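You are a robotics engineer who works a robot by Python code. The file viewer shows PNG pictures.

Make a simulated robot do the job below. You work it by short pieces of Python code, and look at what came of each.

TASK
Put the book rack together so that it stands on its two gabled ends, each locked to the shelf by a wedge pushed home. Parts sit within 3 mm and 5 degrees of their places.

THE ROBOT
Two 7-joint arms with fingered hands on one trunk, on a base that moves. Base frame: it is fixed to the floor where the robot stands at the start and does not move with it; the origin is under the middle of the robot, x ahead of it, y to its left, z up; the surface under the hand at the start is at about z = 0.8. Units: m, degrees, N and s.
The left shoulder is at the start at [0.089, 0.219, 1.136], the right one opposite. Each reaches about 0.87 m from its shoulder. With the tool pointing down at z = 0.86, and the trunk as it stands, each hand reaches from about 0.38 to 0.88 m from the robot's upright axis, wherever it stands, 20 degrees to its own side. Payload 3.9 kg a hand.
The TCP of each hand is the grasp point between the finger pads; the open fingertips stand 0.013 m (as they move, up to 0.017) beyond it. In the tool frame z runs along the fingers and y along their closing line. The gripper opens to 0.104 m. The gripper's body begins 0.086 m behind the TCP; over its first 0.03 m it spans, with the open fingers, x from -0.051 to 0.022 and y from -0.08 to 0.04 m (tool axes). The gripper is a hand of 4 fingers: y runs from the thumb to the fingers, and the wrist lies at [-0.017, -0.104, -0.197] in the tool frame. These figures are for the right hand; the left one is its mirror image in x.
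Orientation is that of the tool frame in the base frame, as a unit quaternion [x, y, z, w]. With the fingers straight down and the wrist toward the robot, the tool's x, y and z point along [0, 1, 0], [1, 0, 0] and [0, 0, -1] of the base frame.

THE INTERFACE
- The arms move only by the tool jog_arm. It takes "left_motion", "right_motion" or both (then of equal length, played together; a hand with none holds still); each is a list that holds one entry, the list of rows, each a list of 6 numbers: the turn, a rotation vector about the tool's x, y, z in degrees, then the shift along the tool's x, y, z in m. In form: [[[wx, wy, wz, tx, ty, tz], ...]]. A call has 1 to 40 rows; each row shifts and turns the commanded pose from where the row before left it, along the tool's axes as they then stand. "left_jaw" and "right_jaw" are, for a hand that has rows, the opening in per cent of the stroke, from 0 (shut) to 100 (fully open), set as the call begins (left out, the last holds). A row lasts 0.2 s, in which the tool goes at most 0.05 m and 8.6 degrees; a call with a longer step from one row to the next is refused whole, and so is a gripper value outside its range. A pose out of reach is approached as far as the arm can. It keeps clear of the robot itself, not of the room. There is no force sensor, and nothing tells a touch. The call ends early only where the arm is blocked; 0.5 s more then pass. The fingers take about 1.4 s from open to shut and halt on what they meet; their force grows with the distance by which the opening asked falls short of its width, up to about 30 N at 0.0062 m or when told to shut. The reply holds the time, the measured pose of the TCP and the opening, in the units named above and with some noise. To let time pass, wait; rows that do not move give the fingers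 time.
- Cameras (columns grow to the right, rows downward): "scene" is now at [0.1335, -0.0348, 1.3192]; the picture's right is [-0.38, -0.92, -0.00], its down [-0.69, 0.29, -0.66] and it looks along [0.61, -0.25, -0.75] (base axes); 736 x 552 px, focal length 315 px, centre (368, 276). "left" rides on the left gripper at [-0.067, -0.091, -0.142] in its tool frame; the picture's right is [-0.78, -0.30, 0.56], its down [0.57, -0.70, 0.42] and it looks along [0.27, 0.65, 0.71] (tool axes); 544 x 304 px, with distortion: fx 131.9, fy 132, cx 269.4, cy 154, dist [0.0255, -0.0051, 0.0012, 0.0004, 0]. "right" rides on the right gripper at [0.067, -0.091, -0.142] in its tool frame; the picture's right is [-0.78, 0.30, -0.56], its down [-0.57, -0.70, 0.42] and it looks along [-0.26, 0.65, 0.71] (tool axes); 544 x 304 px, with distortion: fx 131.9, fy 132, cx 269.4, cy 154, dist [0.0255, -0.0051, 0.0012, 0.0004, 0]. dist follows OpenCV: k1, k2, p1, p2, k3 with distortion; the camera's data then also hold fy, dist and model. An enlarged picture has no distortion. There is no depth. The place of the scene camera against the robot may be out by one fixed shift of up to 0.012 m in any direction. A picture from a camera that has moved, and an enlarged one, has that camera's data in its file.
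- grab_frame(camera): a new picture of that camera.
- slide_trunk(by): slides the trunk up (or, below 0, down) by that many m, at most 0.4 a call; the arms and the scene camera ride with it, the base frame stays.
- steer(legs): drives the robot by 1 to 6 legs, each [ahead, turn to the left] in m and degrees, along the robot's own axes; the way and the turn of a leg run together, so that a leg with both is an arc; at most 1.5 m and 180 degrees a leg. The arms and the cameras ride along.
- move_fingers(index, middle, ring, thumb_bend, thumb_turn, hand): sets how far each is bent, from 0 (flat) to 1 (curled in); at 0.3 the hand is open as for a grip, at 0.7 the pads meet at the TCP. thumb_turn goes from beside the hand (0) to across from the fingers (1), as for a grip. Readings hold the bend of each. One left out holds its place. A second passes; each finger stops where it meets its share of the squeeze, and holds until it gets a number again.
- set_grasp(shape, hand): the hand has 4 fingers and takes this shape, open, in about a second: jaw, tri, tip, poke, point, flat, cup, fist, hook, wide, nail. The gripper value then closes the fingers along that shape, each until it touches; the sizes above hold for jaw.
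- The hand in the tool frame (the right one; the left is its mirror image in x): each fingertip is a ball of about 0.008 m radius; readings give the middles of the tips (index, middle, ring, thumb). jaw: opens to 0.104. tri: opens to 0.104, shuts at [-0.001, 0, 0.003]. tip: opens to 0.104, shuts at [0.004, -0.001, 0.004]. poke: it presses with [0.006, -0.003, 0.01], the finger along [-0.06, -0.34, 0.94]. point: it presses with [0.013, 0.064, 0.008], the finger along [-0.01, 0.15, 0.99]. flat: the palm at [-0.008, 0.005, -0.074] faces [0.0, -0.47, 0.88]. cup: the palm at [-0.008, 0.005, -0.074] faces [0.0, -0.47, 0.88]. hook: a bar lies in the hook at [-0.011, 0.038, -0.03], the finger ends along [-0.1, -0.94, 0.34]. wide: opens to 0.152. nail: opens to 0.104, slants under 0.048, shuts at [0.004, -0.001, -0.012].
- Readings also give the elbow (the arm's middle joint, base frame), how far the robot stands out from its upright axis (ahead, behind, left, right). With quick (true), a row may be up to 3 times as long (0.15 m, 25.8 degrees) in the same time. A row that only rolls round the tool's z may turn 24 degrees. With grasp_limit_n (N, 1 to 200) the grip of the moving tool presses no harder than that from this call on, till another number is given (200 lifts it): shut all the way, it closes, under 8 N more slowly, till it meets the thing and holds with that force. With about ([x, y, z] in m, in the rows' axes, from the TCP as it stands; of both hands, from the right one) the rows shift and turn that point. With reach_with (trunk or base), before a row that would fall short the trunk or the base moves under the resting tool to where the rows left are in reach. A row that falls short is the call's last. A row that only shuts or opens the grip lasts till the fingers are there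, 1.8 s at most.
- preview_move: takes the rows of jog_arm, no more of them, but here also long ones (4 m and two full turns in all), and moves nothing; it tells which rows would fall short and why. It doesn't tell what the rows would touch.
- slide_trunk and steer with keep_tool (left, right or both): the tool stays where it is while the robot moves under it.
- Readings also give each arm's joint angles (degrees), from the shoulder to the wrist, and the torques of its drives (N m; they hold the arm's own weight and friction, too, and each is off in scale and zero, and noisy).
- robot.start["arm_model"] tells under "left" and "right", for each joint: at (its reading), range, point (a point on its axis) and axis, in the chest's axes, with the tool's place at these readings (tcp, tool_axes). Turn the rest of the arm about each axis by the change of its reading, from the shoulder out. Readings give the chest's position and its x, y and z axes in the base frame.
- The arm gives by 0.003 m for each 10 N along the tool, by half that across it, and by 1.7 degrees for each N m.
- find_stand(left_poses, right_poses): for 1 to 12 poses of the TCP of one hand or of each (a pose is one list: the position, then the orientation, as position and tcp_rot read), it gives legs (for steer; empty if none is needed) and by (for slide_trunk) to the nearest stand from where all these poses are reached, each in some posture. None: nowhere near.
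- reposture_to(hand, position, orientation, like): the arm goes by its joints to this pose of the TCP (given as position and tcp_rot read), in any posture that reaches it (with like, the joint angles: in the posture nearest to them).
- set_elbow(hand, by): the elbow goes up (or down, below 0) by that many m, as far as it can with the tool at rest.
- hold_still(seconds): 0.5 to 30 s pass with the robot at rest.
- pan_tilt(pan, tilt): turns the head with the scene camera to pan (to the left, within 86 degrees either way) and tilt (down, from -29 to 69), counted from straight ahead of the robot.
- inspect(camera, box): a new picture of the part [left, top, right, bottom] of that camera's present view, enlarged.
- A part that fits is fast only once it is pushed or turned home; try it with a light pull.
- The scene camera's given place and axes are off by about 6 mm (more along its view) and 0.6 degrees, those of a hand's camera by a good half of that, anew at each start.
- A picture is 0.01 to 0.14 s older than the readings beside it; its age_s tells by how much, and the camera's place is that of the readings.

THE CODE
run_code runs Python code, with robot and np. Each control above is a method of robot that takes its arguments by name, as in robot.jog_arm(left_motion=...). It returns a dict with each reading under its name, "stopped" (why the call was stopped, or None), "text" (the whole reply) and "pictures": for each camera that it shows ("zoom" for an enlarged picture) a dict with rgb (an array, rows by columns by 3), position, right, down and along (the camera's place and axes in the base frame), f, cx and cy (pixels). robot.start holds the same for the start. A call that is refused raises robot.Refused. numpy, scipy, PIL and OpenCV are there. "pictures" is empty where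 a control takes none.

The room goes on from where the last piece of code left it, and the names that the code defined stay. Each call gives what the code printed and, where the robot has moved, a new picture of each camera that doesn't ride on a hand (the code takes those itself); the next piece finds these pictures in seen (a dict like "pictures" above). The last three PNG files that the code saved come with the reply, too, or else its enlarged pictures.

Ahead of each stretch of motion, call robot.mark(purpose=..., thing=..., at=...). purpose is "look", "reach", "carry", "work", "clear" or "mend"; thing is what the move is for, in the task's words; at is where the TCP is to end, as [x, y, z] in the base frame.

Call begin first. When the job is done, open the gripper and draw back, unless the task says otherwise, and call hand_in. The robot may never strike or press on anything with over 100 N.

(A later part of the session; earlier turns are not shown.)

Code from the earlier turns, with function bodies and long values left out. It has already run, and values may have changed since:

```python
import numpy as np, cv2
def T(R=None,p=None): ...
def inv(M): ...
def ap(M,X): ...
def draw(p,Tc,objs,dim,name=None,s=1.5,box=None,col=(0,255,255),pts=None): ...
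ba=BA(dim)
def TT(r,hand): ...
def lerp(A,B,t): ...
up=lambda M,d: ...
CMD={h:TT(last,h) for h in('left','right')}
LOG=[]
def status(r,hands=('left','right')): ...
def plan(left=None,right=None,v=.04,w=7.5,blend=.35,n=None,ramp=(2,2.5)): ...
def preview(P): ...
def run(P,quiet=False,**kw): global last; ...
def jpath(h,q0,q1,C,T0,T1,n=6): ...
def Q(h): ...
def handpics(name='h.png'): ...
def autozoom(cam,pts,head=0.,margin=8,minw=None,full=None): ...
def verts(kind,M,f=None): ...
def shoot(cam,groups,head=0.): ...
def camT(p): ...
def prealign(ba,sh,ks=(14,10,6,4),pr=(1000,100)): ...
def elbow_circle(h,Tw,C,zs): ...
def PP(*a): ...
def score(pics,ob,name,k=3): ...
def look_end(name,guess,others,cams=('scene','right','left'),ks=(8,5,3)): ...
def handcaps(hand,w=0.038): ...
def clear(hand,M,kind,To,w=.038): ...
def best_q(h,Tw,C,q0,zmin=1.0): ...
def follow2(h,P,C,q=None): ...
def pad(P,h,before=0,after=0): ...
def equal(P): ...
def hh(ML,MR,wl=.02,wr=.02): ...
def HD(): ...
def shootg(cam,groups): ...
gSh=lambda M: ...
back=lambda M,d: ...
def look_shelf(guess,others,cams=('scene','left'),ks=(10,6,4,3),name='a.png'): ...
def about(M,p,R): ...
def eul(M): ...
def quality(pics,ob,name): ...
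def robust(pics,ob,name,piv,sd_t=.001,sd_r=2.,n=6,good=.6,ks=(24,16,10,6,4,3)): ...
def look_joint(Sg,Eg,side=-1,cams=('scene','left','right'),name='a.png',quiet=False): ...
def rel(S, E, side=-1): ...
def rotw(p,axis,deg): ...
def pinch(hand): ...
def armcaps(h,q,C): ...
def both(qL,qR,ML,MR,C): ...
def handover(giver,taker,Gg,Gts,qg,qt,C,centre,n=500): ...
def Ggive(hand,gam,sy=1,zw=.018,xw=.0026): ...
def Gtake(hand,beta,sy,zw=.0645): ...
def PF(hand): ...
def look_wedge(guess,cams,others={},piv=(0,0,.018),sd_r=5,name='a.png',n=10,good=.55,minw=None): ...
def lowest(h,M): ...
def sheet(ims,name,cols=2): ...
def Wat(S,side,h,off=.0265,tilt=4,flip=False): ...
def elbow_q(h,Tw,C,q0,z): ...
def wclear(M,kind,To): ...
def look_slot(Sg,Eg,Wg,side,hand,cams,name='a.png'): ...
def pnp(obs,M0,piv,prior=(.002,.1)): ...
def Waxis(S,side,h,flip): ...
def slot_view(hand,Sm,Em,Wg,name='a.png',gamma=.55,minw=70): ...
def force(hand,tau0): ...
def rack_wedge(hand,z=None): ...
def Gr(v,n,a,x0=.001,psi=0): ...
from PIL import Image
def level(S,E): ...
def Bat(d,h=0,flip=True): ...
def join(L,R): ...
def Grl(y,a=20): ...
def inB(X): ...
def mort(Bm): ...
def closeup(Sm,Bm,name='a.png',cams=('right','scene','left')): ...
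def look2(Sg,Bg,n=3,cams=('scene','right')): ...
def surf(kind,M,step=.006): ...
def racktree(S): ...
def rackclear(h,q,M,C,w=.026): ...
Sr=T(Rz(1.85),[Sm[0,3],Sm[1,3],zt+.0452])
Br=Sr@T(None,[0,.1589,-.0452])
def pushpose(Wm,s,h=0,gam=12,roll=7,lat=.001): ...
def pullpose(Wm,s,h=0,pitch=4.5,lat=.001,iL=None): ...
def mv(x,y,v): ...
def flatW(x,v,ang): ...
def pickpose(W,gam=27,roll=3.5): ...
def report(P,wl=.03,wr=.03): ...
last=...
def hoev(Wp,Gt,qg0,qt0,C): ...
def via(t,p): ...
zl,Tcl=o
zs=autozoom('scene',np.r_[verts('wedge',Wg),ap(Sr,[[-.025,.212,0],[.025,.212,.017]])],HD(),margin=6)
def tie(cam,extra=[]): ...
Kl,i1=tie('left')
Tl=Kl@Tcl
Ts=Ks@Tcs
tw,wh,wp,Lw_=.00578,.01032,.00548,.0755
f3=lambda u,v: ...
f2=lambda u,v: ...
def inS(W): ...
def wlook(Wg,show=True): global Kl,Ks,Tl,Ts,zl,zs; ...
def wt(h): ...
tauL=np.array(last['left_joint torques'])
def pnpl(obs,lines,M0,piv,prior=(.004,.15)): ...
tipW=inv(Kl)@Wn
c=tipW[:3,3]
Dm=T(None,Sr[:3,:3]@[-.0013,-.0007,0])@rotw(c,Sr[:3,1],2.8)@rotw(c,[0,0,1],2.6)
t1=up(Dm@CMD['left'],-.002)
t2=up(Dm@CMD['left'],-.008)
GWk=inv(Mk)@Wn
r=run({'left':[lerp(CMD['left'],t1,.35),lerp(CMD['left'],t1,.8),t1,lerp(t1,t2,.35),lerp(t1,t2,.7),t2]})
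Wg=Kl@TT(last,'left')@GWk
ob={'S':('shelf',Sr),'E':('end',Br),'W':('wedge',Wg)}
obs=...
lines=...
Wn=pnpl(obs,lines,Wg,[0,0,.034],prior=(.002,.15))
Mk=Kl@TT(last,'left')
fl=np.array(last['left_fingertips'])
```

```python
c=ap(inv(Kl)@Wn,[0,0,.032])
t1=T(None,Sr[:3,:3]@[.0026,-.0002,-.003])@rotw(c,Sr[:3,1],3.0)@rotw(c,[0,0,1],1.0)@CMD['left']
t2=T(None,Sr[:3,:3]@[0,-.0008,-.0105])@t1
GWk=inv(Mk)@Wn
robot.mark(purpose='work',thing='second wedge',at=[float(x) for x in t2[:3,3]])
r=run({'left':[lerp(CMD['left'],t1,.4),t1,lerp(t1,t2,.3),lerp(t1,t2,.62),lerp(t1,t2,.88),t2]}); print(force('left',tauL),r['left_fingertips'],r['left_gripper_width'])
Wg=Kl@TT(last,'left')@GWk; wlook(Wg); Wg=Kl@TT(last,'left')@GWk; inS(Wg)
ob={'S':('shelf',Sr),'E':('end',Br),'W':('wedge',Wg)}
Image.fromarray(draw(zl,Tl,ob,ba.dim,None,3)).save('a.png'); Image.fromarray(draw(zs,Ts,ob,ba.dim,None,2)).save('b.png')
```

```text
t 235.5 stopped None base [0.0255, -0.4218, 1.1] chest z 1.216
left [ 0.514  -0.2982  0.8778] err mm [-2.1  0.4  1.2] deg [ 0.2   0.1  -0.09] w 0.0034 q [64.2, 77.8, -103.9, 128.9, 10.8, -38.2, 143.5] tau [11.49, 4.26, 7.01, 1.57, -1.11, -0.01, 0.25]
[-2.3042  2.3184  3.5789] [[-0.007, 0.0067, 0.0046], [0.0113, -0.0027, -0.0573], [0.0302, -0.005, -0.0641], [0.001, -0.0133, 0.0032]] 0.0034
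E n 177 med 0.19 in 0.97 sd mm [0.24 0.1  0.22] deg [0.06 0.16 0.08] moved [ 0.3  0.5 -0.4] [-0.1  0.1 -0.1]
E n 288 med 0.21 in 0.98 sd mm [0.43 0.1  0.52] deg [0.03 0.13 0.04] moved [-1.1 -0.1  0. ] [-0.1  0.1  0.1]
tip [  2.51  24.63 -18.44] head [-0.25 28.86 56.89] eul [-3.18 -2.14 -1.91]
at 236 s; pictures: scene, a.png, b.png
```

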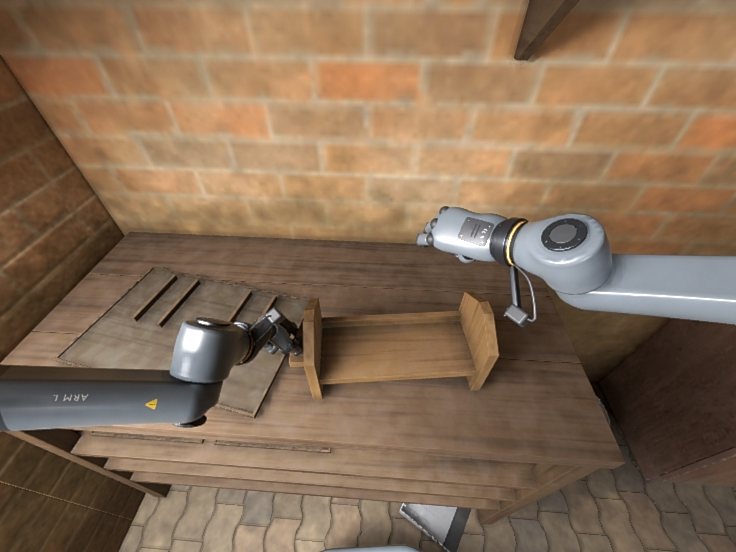

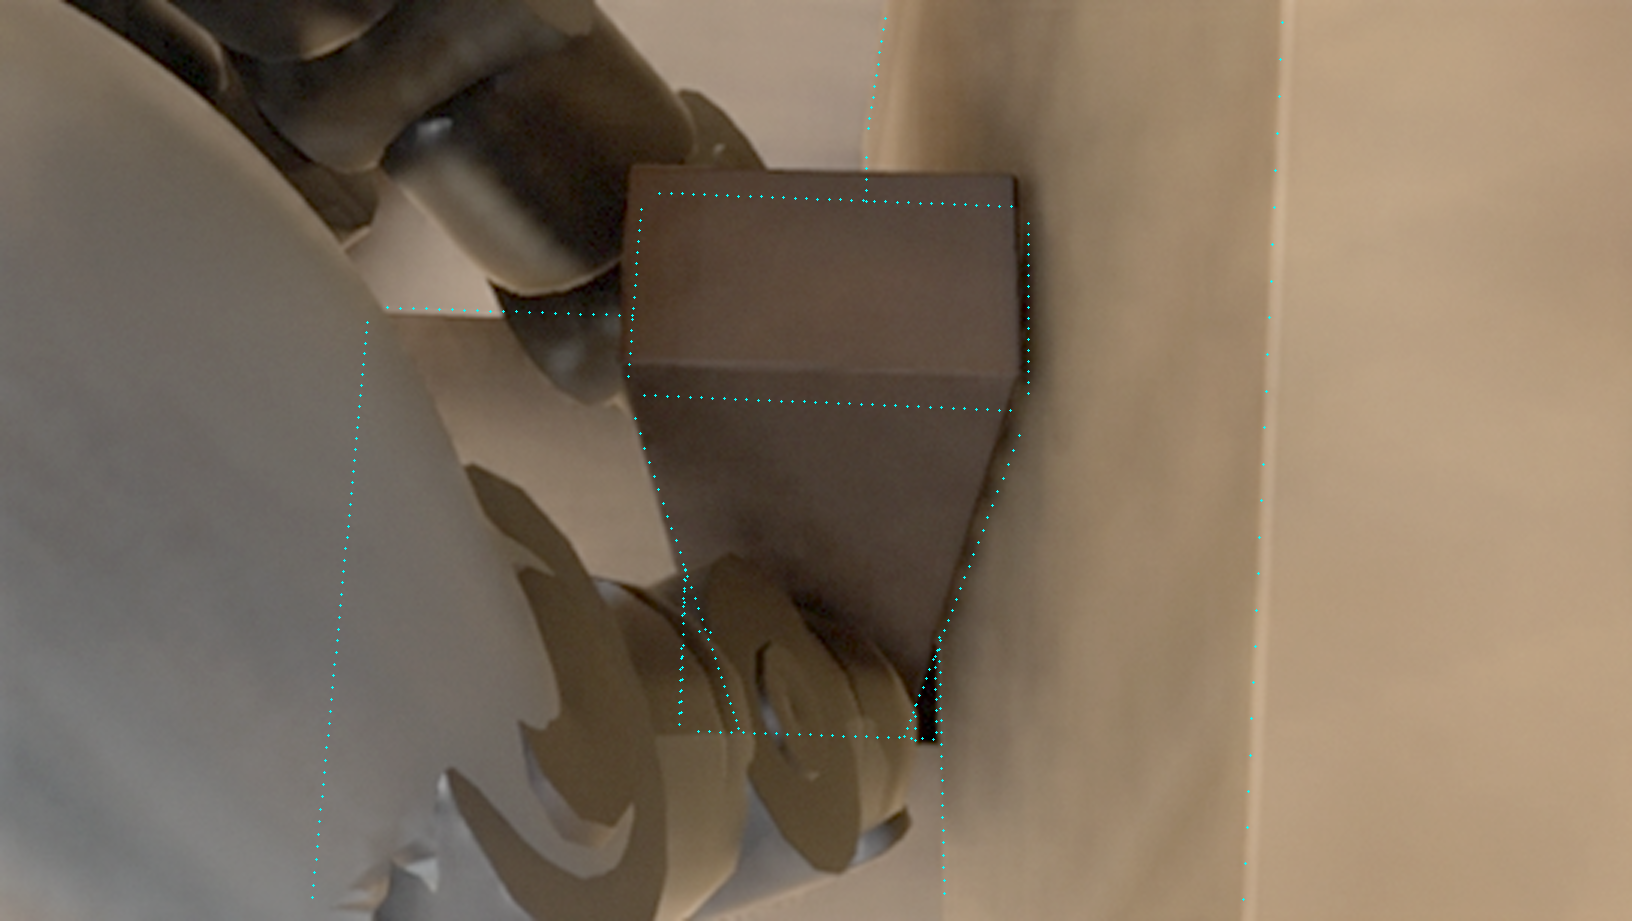

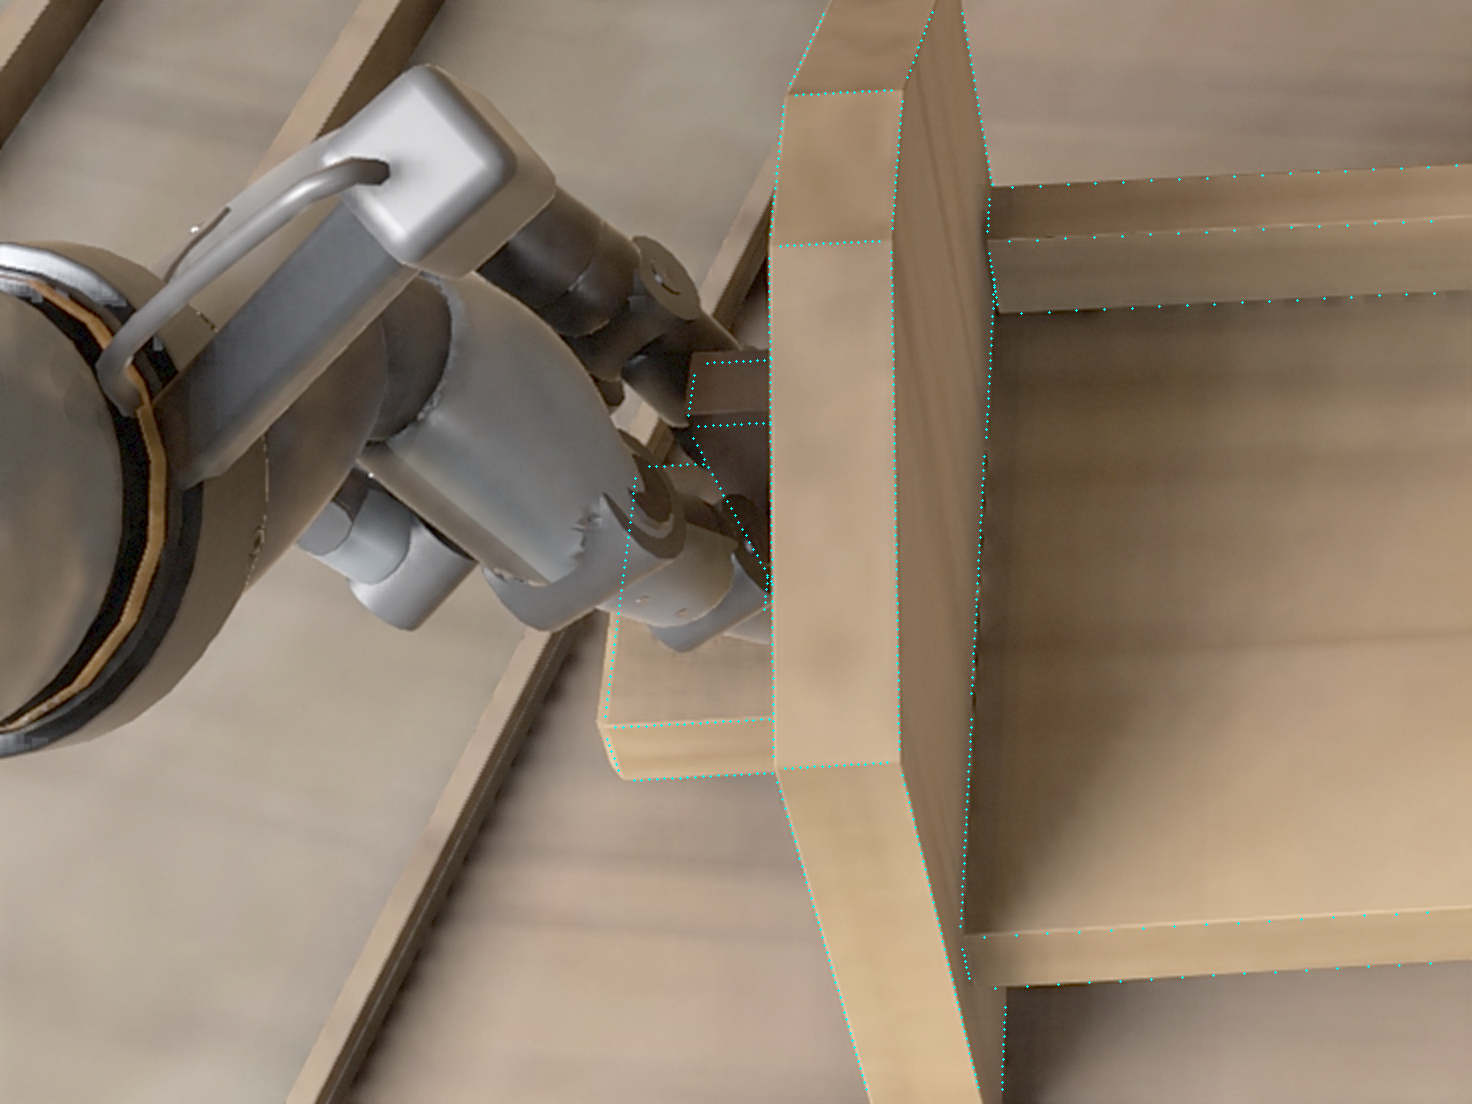

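```python
r=run({'left':[CMD['left']]},left_jaw=20); print(r['left_fingertips'],r['left_gripper_width'])
Wg=Waxis(Sr,1,-.05,True); wlook(Wg); inS(Wg)
ob={'S':('shelf',Sr),'E':('end',Br),'W':('wedge',Wg)}
Image.fromarray(draw(zl,Tl,ob,ba.dim,None,3)).save('a.png'); Image.fromarray(draw(zs,Ts,ob,ba.dim,None,2)).save('b.png')
Mk=Kl@TT(last,'left'); fl=np.array(last['left_fingertips']); print('in slot',ap(inv(Sr@T(None,[0,.15,.0172]))@Mk,fl[[0,3]])*1e3)
```

```text
t 237.0 stopped None base [0.0255, -0.4218, 1.1] chest z 1.216
left [ 0.5141 -0.298   0.878 ] err mm [-2.   0.6  1.4] deg [ 0.22  0.07 -0.18] w 0.0206 q [64.2, 77.9, -103.9, 128.9, 10.8, -38.2, 143.4] tau [11.03, 5.17, 6.48, 1.44, -1.23, 0.11, 0.26]
[[-0.0074, 0.0182, 0.0045], [0.0111, -0.0038, -0.0459], [0.0303, -0.0068, -0.0551], [-0.0003, -0.0194, 0.0035]] 0.0206
E n 178 med 0.18 in 0.97 sd mm [0.24 0.11 0.22] deg [0.06 0.15 0.08] moved [ 0.4  0.5 -0.4] [-0.   0.1 -0.1]
E n 288 med 0.22 in 0.96 sd mm [0.43 0.1  0.53] deg [0.03 0.13 0.04] moved [-1.2 -0.2  0.1] [-0.1  0.1  0.1]
tip [  0.   23.4 -49.7] head [ 0.   28.67 25.62] eul [-4. -0. -0.]
in slot [[ 20.518   33.3123  11.3445]
 [-16.9989  27.3159  16.0024]]
at 237 s; pictures: scene, a.png, b.png
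```

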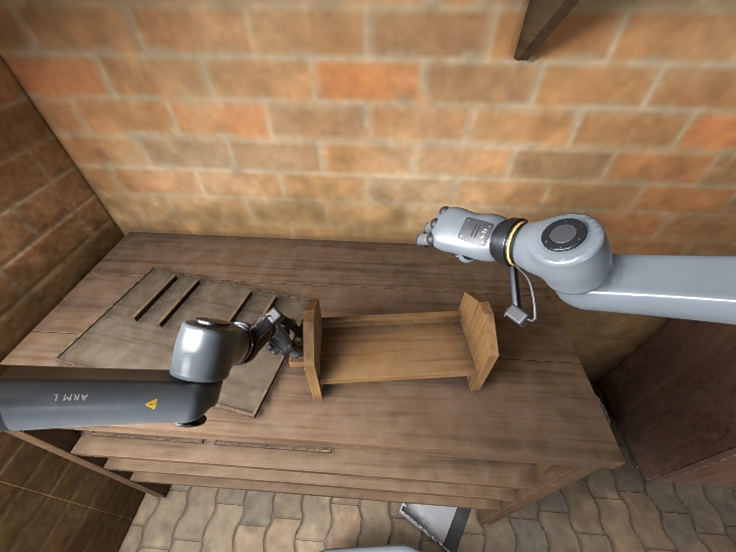

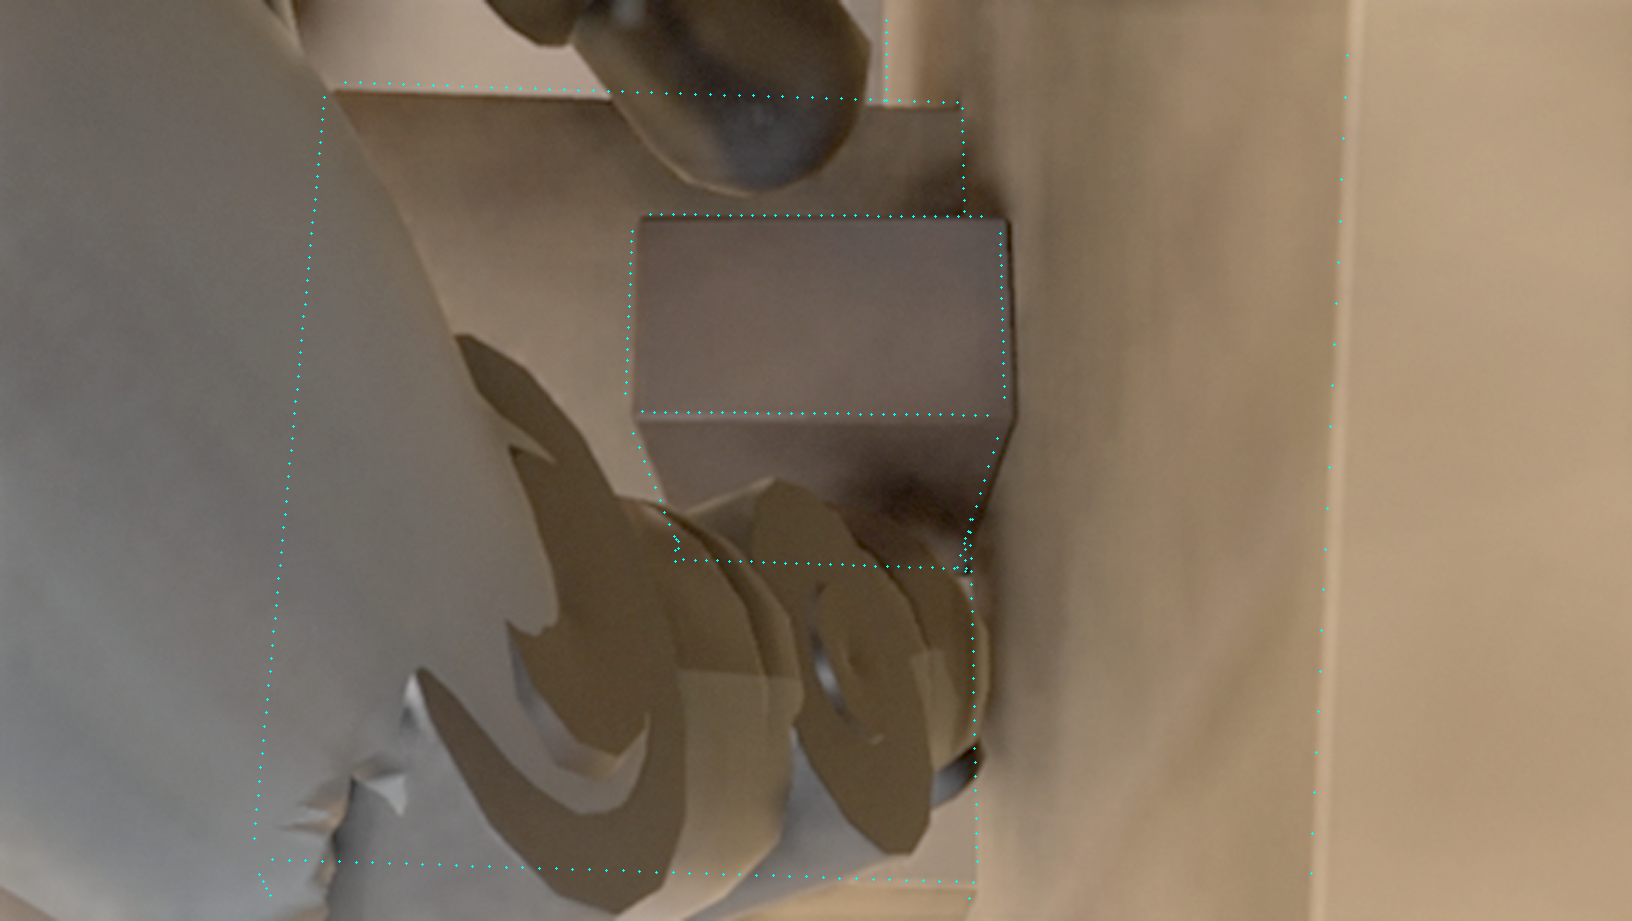

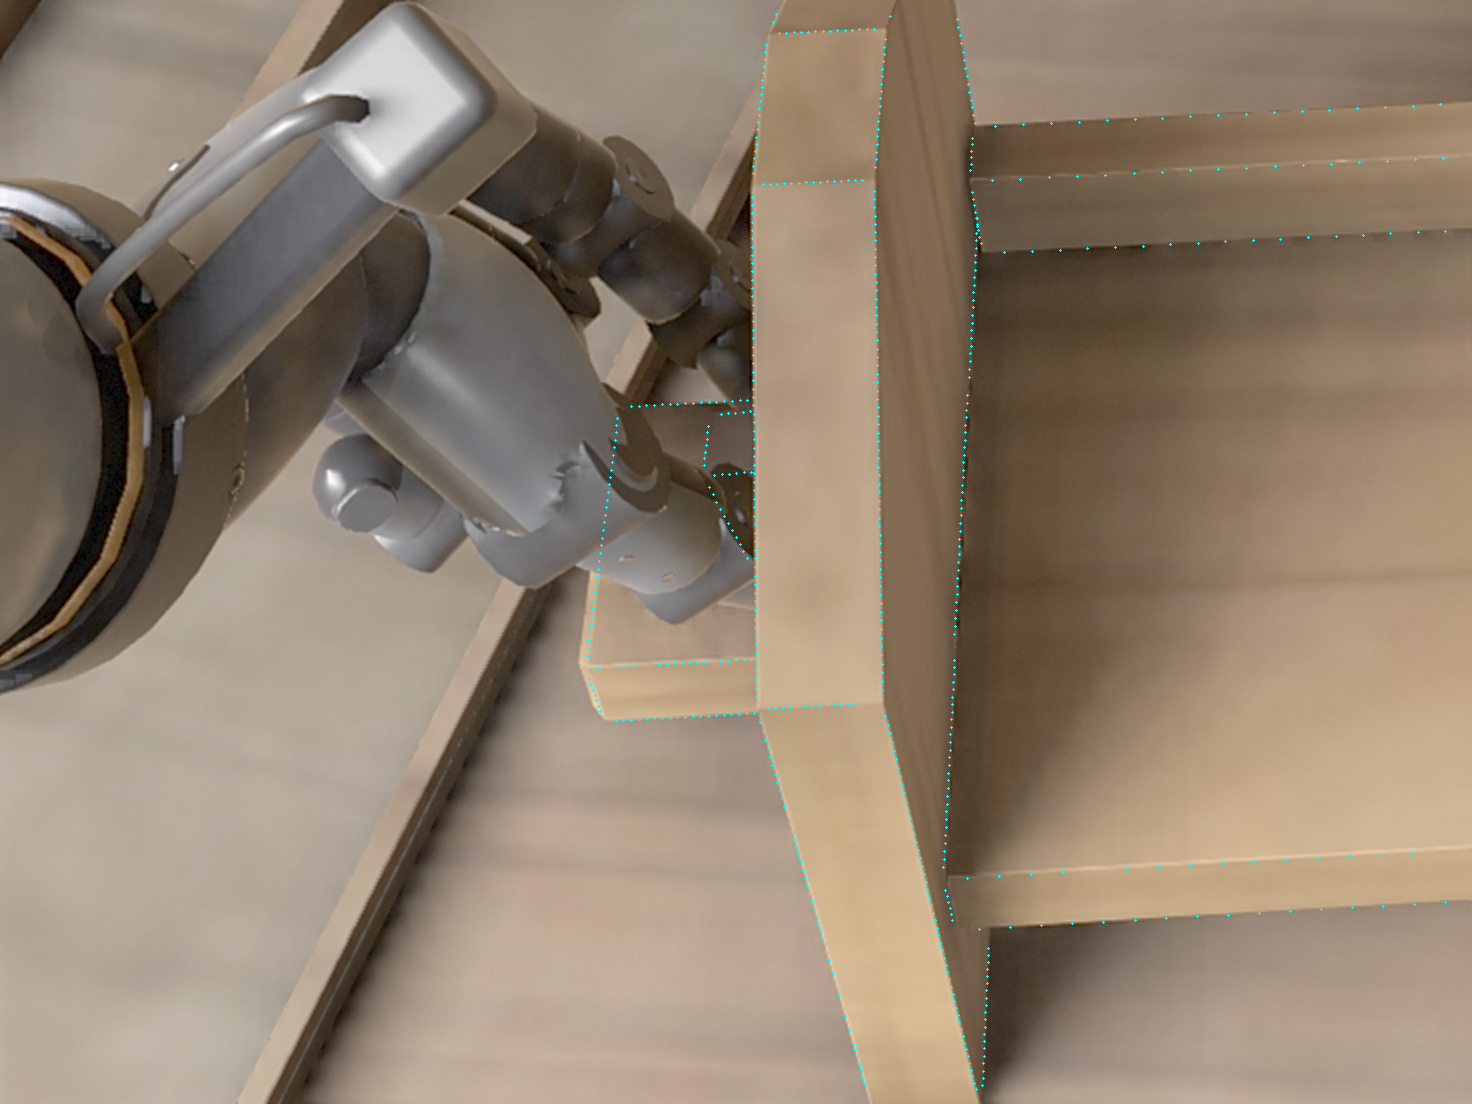

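```python
def headpose(c4,lines=[],g=None):
    obs=[(zl,Tl,X,f3(*uv),.8) for X,uv in zip(([-tw,-wh,Lw_],[-tw,wh,Lw_],[tw,wh,Lw_],[tw,-wh,Lw_]),c4)]
    W=pnpl(obs,lines,Wg if g is None else g,[0,0,.04],prior=(.0008,.02)); inS(W); return W
W0=headpose([(639,216),(1010,219),(1018,422),(632,418)])
t1=T(None,Sr[:3,:3]@[-.0005,-.0018,.0052])@CMD['left']
robot.mark(purpose='work',thing='second wedge',at=[float(x) for x in t1[:3,3]-[0,0,.004]])
r=run({'left':[lerp(CMD['left'],t1,.6),t1]})
r=run({'left':[CMD['left']]},left_jaw=0,grasp_limit_n=200); print(r['left_fingertips'],r['left_gripper_width'])
tauL=np.array(last['left_joint torques']); z0=TT(last,'left')[2,3]; Cg=CMD['left'].copy()
wlook(Wg); Mk=Kl@TT(last,'left'); fl=np.array(last['left_fingertips']); f_=ap(inv(Sr@T(None,[0,.15,.0172]))@Mk,fl[[0,3]])*1e3; print('in slot',f_)
ob={'S':('shelf',Sr),'E':('end',Br),'W':('wedge',W0)}
Image.fromarray(draw(zl,Tl,ob,ba.dim,None,3)).save('a.png')
if r['left_gripper_width']<.012 and f_[:,2].max()<23 and f_[:,2].min()>14:
    axd=Sr[:3,:3]@[0,-.05,-1]
    r=run({'left':[T(None,axd*d)@Cg for d in(.002,.0045,.007,.009,.0105,.0105)]}); print(force('left',tauL),(TT(last,'left')[2,3]-z0)*1e3,r['left_fingertips'])
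    wlook(Wg); Mk=Kl@TT(last,'left'); fl=np.array(last['left_fingertips']); print('in slot',ap(inv(Sr@T(None,[0,.15,.0172]))@Mk,fl[[0,3]])*1e3)
    Image.fromarray(draw(zl,Tl,ob,ba.dim,None,3)).save('b.png')
```

```text
res [ 0.5  0.6 -0.1  0.4 -1.  -0.5  0.6 -0.4] sd [0.52 0.48 0.58] [0.78 0.78 0.38]
tip [  0.43  23.61 -48.73] head [-0.54 28.27 26.62] eul [-3.54 -0.73  0.19]
t 237.7 stopped None base [0.0255, -0.4218, 1.1] chest z 1.216
left [ 0.5128 -0.2997  0.8833] err mm [-2.8  0.7  1.5] deg [ 0.22  0.07 -0.18] w 0.0208 q [64.8, 78.2, -103.8, 129.7, 11.6, -38.8, 143.0] tau [11.84, 4.07, 7.44, 2.7, -1.27, 0.44, 0.29]
t 239.2 stopped None base [0.0255, -0.4218, 1.1] chest z 1.216
left [ 0.5128 -0.3015  0.8837] err mm [-2.8 -1.1  1.9] deg [ 0.2   0.1  -0.09] w 0.0078 q [64.7, 78.1, -103.8, 129.8, 11.6, -38.9, 143.2] tau [10.23, 6.4, 6.38, 0.81, -1.17, -0.42, 0.22]
[[-0.0075, 0.0091, 0.0036], [0.0116, -0.0029, -0.052], [0.0303, -0.0068, -0.0596], [0.0016, -0.0123, 0.0019]] 0.0078
E n 179 med 0.22 in 0.95 sd mm [0.26 0.1  0.24] deg [0.06 0.16 0.07] moved [ 0.4  0.1 -0.1] [-0.  -0.1 -0. ]
E n 287 med 0.19 in 0.98 sd mm [0.43 0.1  0.53] deg [0.03 0.12 0.04] moved [-1.2 -0.2  0. ] [-0.1  0.2  0.1]
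in slot [[ 10.721   27.8456  19.3128]
 [-12.5531  28.8783  20.2657]]
t 240.6 stopped None base [0.0255, -0.4218, 1.1] chest z 1.2177
left [ 0.5141 -0.3024  0.8789] err mm [-1.6 -1.5  7.6] deg [ 0.03 -0.13  0.14] w 0.0066 q [63.5, 77.4, -103.3, 128.8, 10.3, -38.7, 143.8] tau [6.79, 5.24, 2.19, -0.12, 0.01, -0.77, -0.22]
[  0.0482  -0.7014 -10.4269] -4.8000000000000265 [[-0.0064, 0.0078, 0.0029], [0.011, -0.0029, -0.0565], [0.0298, -0.0059, -0.0641], [0.0019, -0.0115, 0.0024]]
E n 173 med 0.23 in 0.95 sd mm [0.25 0.1  0.22] deg [0.06 0.17 0.08] moved [ 0.9  1.4 -1.5] [-0.   0.  -0.1]
E n 287 med 0.18 in 0.97 sd mm [0.42 0.09 0.52] deg [0.03 0.12 0.04] moved [-1.  -0.2  0.1] [-0.1  0.1  0.1]
in slot [[  9.8822  26.4654  16.1766]
 [-11.1298  26.7831  16.0196]]
at 241 s; pictures: scene, a.png, b.png
```

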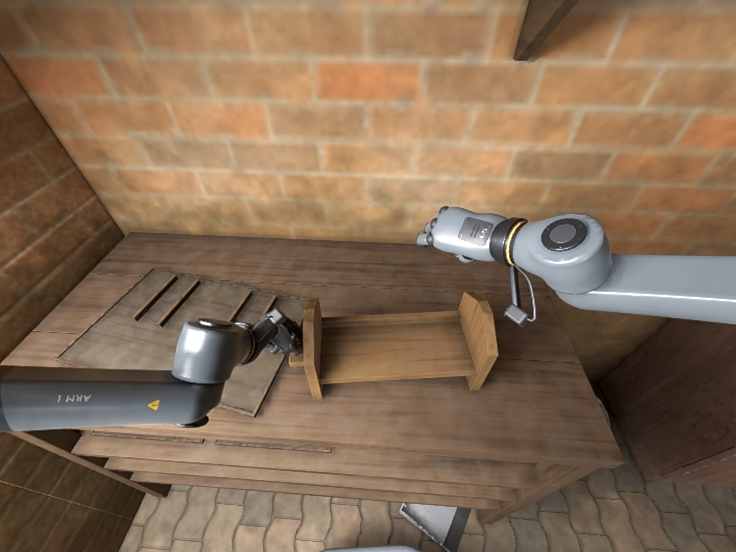

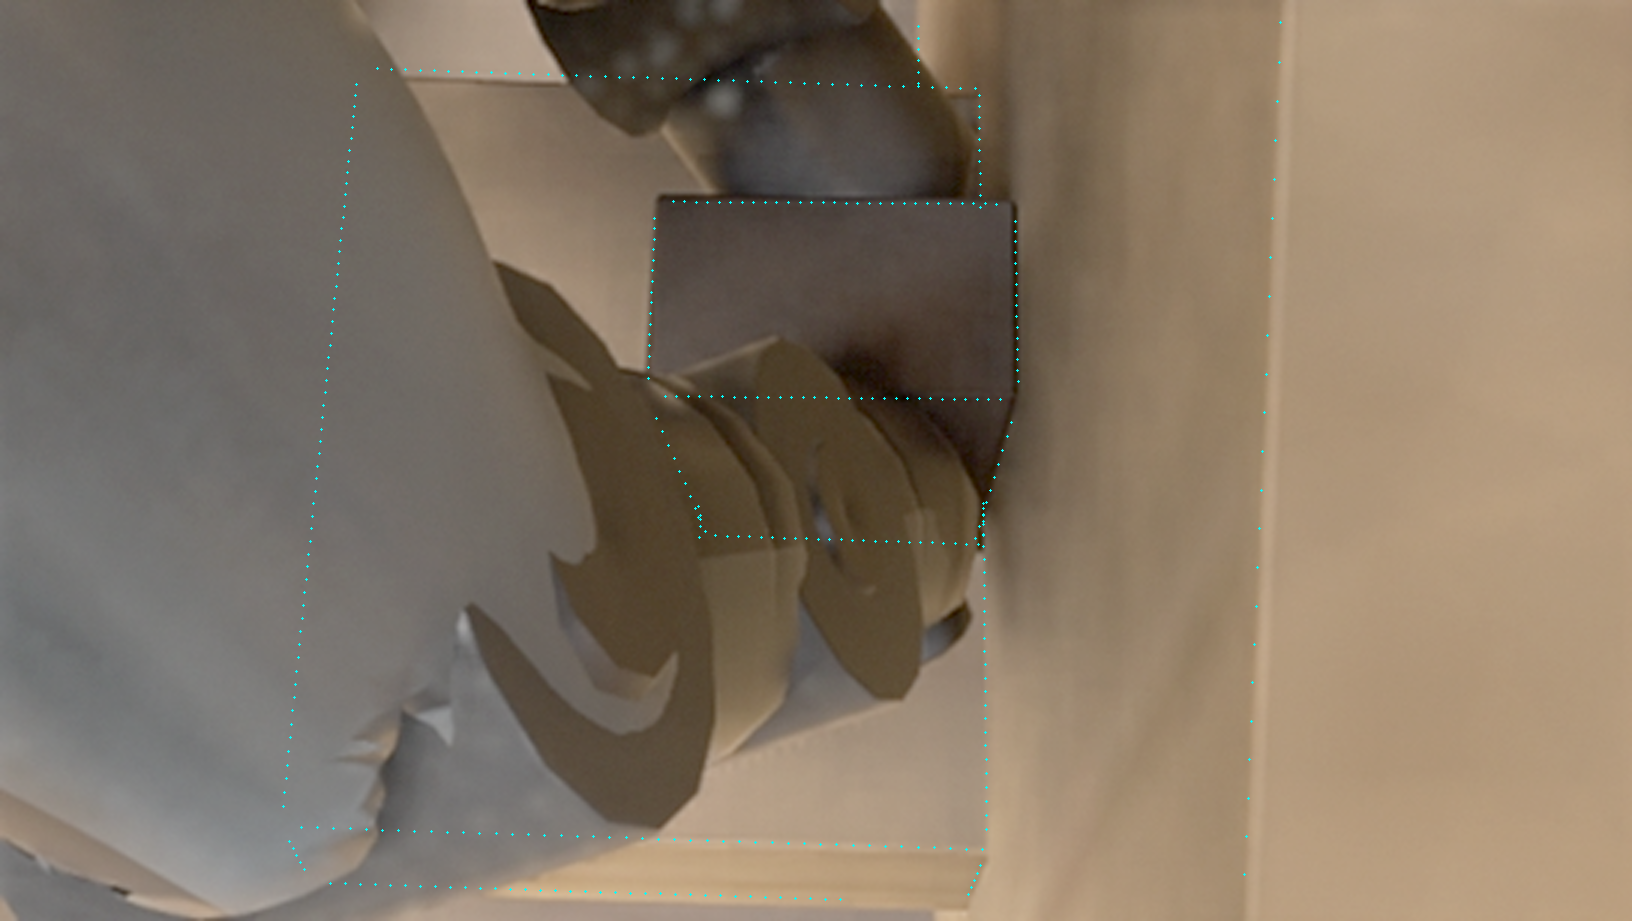

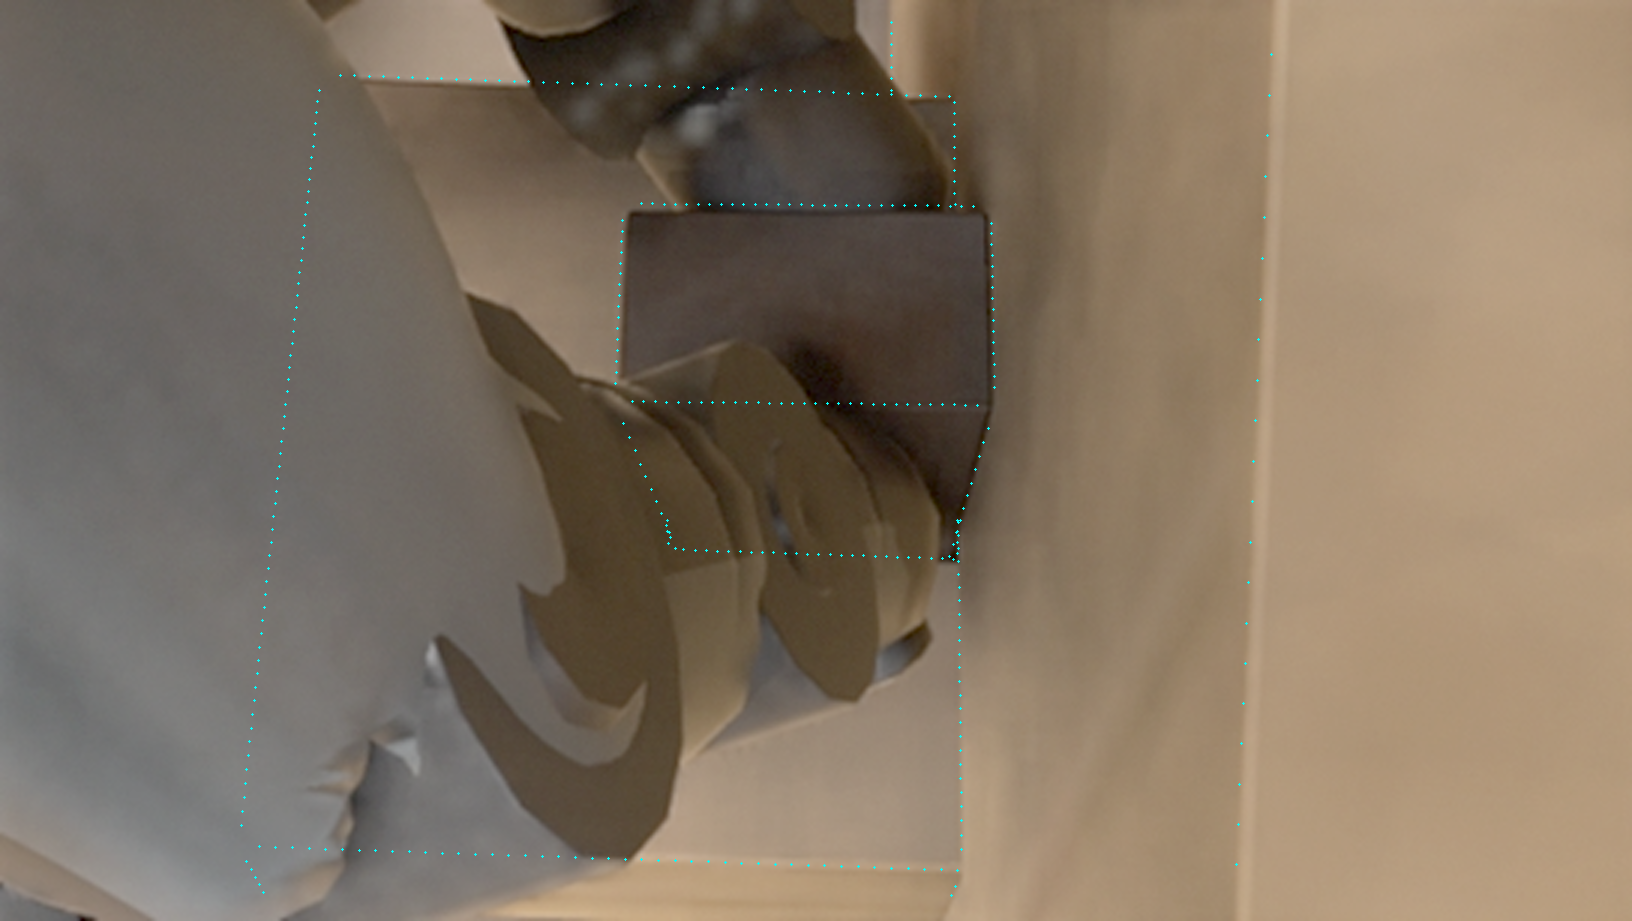

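```python
W1=headpose([(627,211),(988,211),(993,411),(620,408)],g=W0)
r=run({'left':[T(None,axd*d)@Cg for d in(.012,.0135,.015,.015)]}); print(force('left',tauL),(TT(last,'left')[2,3]-z0)*1e3,r['left_fingertips'])
wlook(Wg); Mk=Kl@TT(last,'left'); fl=np.array(last['left_fingertips']); print('in slot',ap(inv(Sr@T(None,[0,.15,.0172]))@Mk,fl[[0,3]])*1e3)
ob={'S':('shelf',Sr),'E':('end',Br),'W':('wedge',W1)}
Image.fromarray(draw(zl,Tl,ob,ba.dim,None,3)).save('b.png')
for l in LOG:
    if 128<l['clock']<141: print(l['clock'],l['right_position'],l['right_gripper_width'],l['right_joint torques'])
```

```text
res [-0.8  0.   1.1  0.4  0.9 -0.4 -1.2 -0. ] sd [0.52 0.48 0.58] [0.78 0.78 0.38]
tip [  0.69  23.45 -49.73] head [-0.43 28.24 25.61] eul [-3.64 -0.84  0.45]
t 241.6 stopped None base [0.0255, -0.4218, 1.1] chest z 1.2173
left [ 0.5144 -0.302   0.8777] err mm [-1.3 -0.9 10.9] deg [-0.09 -0.36  0.05] w 0.0073 q [63.1, 77.0, -103.0, 128.3, 9.7, -38.5, 144.0] tau [3.88, 3.17, -0.19, -0.73, 0.54, -0.82, -0.32]
[  2.6613  -4.2643 -19.985 ] -6.000000000000005 [[-0.0076, 0.0075, 0.0032], [0.011, -0.0029, -0.0565], [0.0298, -0.0059, -0.0641], [0.003, -0.0125, 0.0017]]
E n 175 med 0.19 in 0.96 sd mm [0.25 0.1  0.23] deg [0.06 0.17 0.08] moved [ 0.7  0.1 -1.3] [-0. -0. -0.]
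E n 284 med 0.18 in 0.98 sd mm [0.43 0.09 0.52] deg [0.03 0.12 0.04] moved [-1.  -0.2 -0.1] [-0.1  0.1  0.1]
in slot [[ 10.5741  26.94    15.3194]
 [-11.9726  29.3879  14.8065]]
131.1 [0.528, -0.7303, 0.9444] 0.0065 [11.6, 10.12, 5.47, -4.74, -0.97, 0.5, 0.15]
134.0 [0.5272, -0.7329, 0.8986] 0.0051 [12.86, 11.08, 5.9, -2.51, -1.02, 0.57, 0.16]
135.9 [0.5285, -0.7354, 0.8811] 0.0052 [5.46, 10.34, 3.48, -1.24, -0.34, -0.27, -0.3]
136.9 [0.5298, -0.7335, 0.8808] 0.0057 [2.21, 9.08, 1.74, 0.92, -0.02, -0.74, -0.44]
138.0 [0.5293, -0.7349, 0.8815] 0.0053 [15.09, 10.98, 7.67, -1.2, -1.25, 1.16, 0.33]
138.8 [0.5289, -0.7347, 0.8816] 0.011 [11.27, 11.37, 5.97, -1.24, -0.74, 0.51, 0.09]
140.3 [0.5301, -0.7737, 0.9156] 0.0236 [11.28, 10.5, 5.99, -4.9, -0.82, 0.52, 0.09]
at 242 s; pictures: scene, b.png
```

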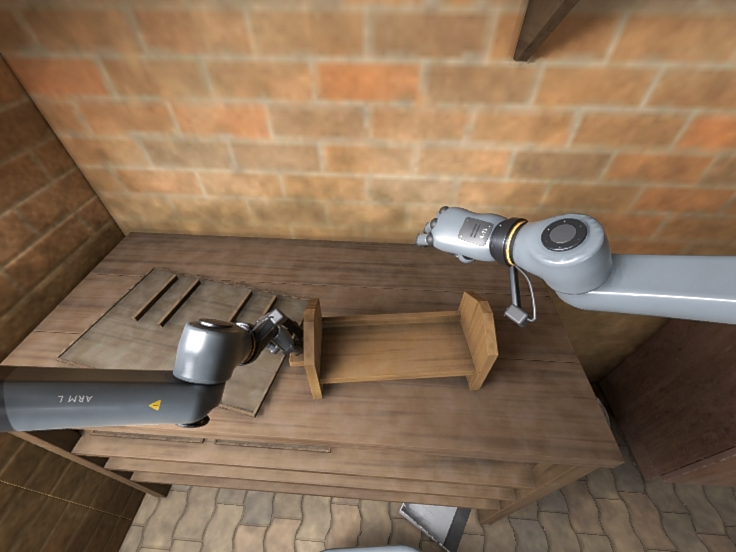

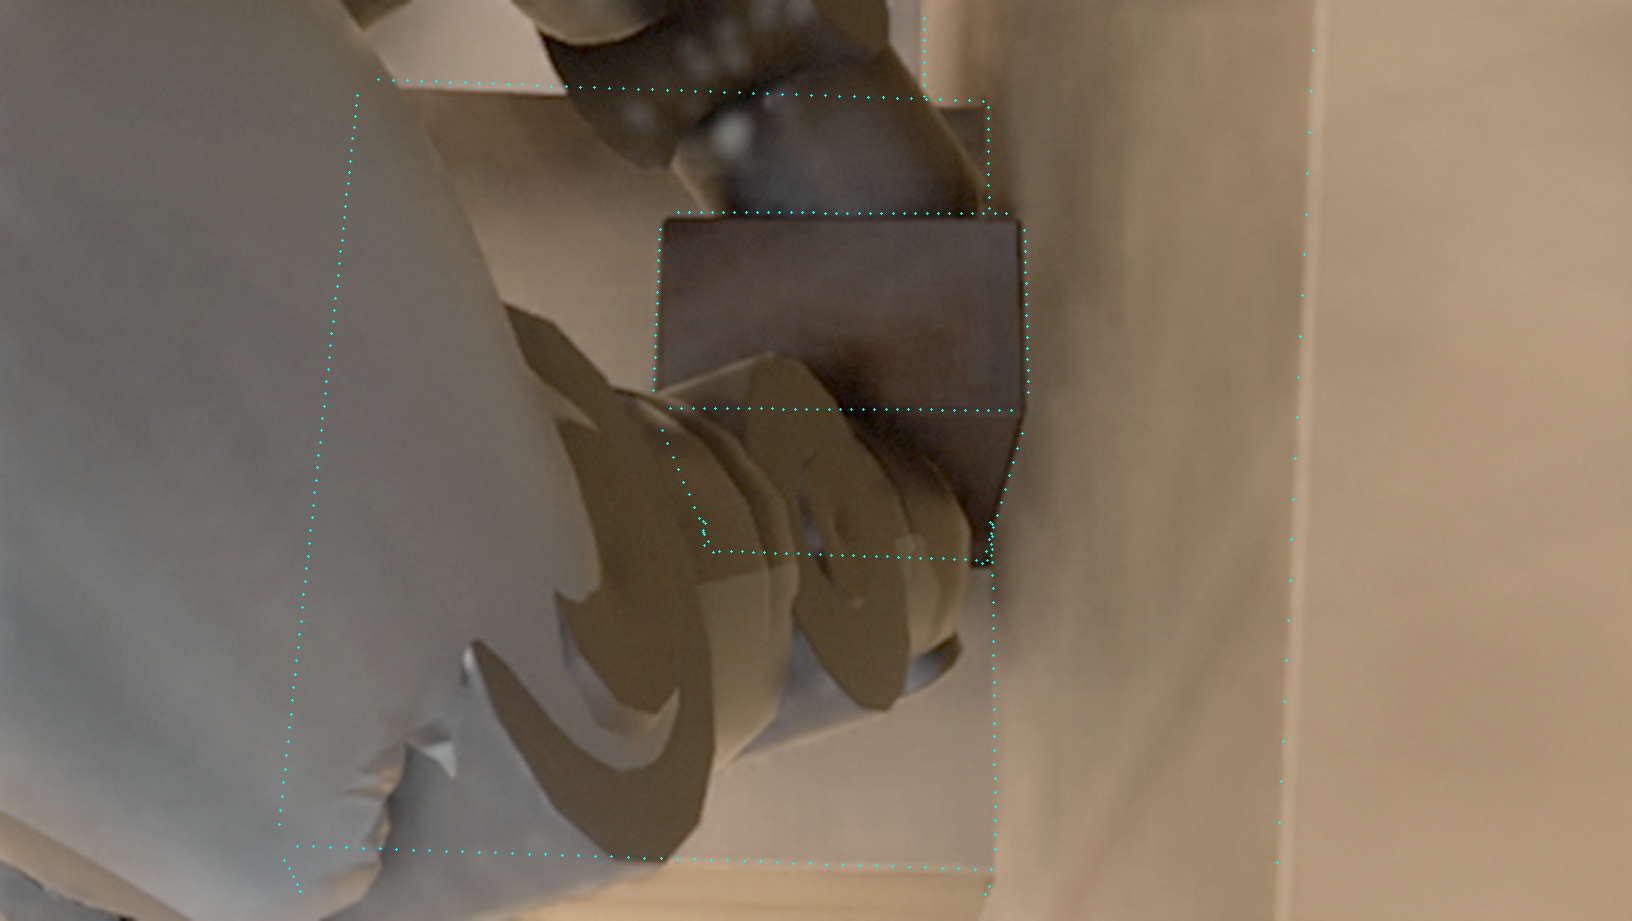

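```python
W2_=headpose([(663,219),(1022,220),(1026,418),(657,415)],g=W1)
r=run({'left':[T(None,axd*d)@Cg for d in(.012,.008,.005,.003,.003)]}); print(force('left',tauL),(TT(last,'left')[2,3]-z0)*1e3,r['left_fingertips'])
wlook(Wg); Mk=Kl@TT(last,'left'); fl=np.array(last['left_fingertips']); print('in slot',ap(inv(Sr@T(None,[0,.15,.0172]))@Mk,fl[[0,3]])*1e3)
ob={'S':('shelf',Sr),'E':('end',Br),'W':('wedge',W2_)}
Image.fromarray(draw(zl,Tl,ob,ba.dim,None,3)).save('b.png')
```

```text
res [-0.5  0.2  0.7  0.3  1.  -0.4 -1.2 -0.1] sd [0.52 0.48 0.58] [0.78 0.78 0.38]
tip [  1.01  23.42 -50.56] head [-0.43 28.25 24.77] eul [-3.67 -1.07  0.45]
t 242.8 stopped None base [0.0255, -0.4218, 1.1] chest z 1.217
left [ 0.5152 -0.3017  0.8788] err mm [-0.4 -1.2 -0. ] deg [0.22 0.19 0.21] w 0.0068 q [63.6, 77.7, -103.1, 129.2, 11.1, -39.1, 143.3] tau [11.11, 6.01, 6.96, 1.44, -1.41, -0.28, 0.04]
[-0.4251 -0.451   1.8714] -4.9000000000000155 [[-0.0076, 0.0075, 0.0032], [0.011, -0.0029, -0.0565], [0.0298, -0.0059, -0.0641], [0.0039, -0.0114, 0.0018]]
E n 180 med 0.17 in 0.94 sd mm [0.27 0.1  0.22] deg [0.06 0.17 0.08] moved [-0.3  1.8 -0.4] [ 0.   0.1 -0.1]
E n 288 med 0.17 in 0.97 sd mm [0.42 0.1  0.51] deg [0.03 0.12 0.04] moved [-1.5  1.4 -0. ] [-0.1  0.2  0.1]
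in slot [[12.398  25.603  15.404 ]
 [-9.4869 28.9472 14.2686]]
at 243 s; pictures: scene, b.png
```

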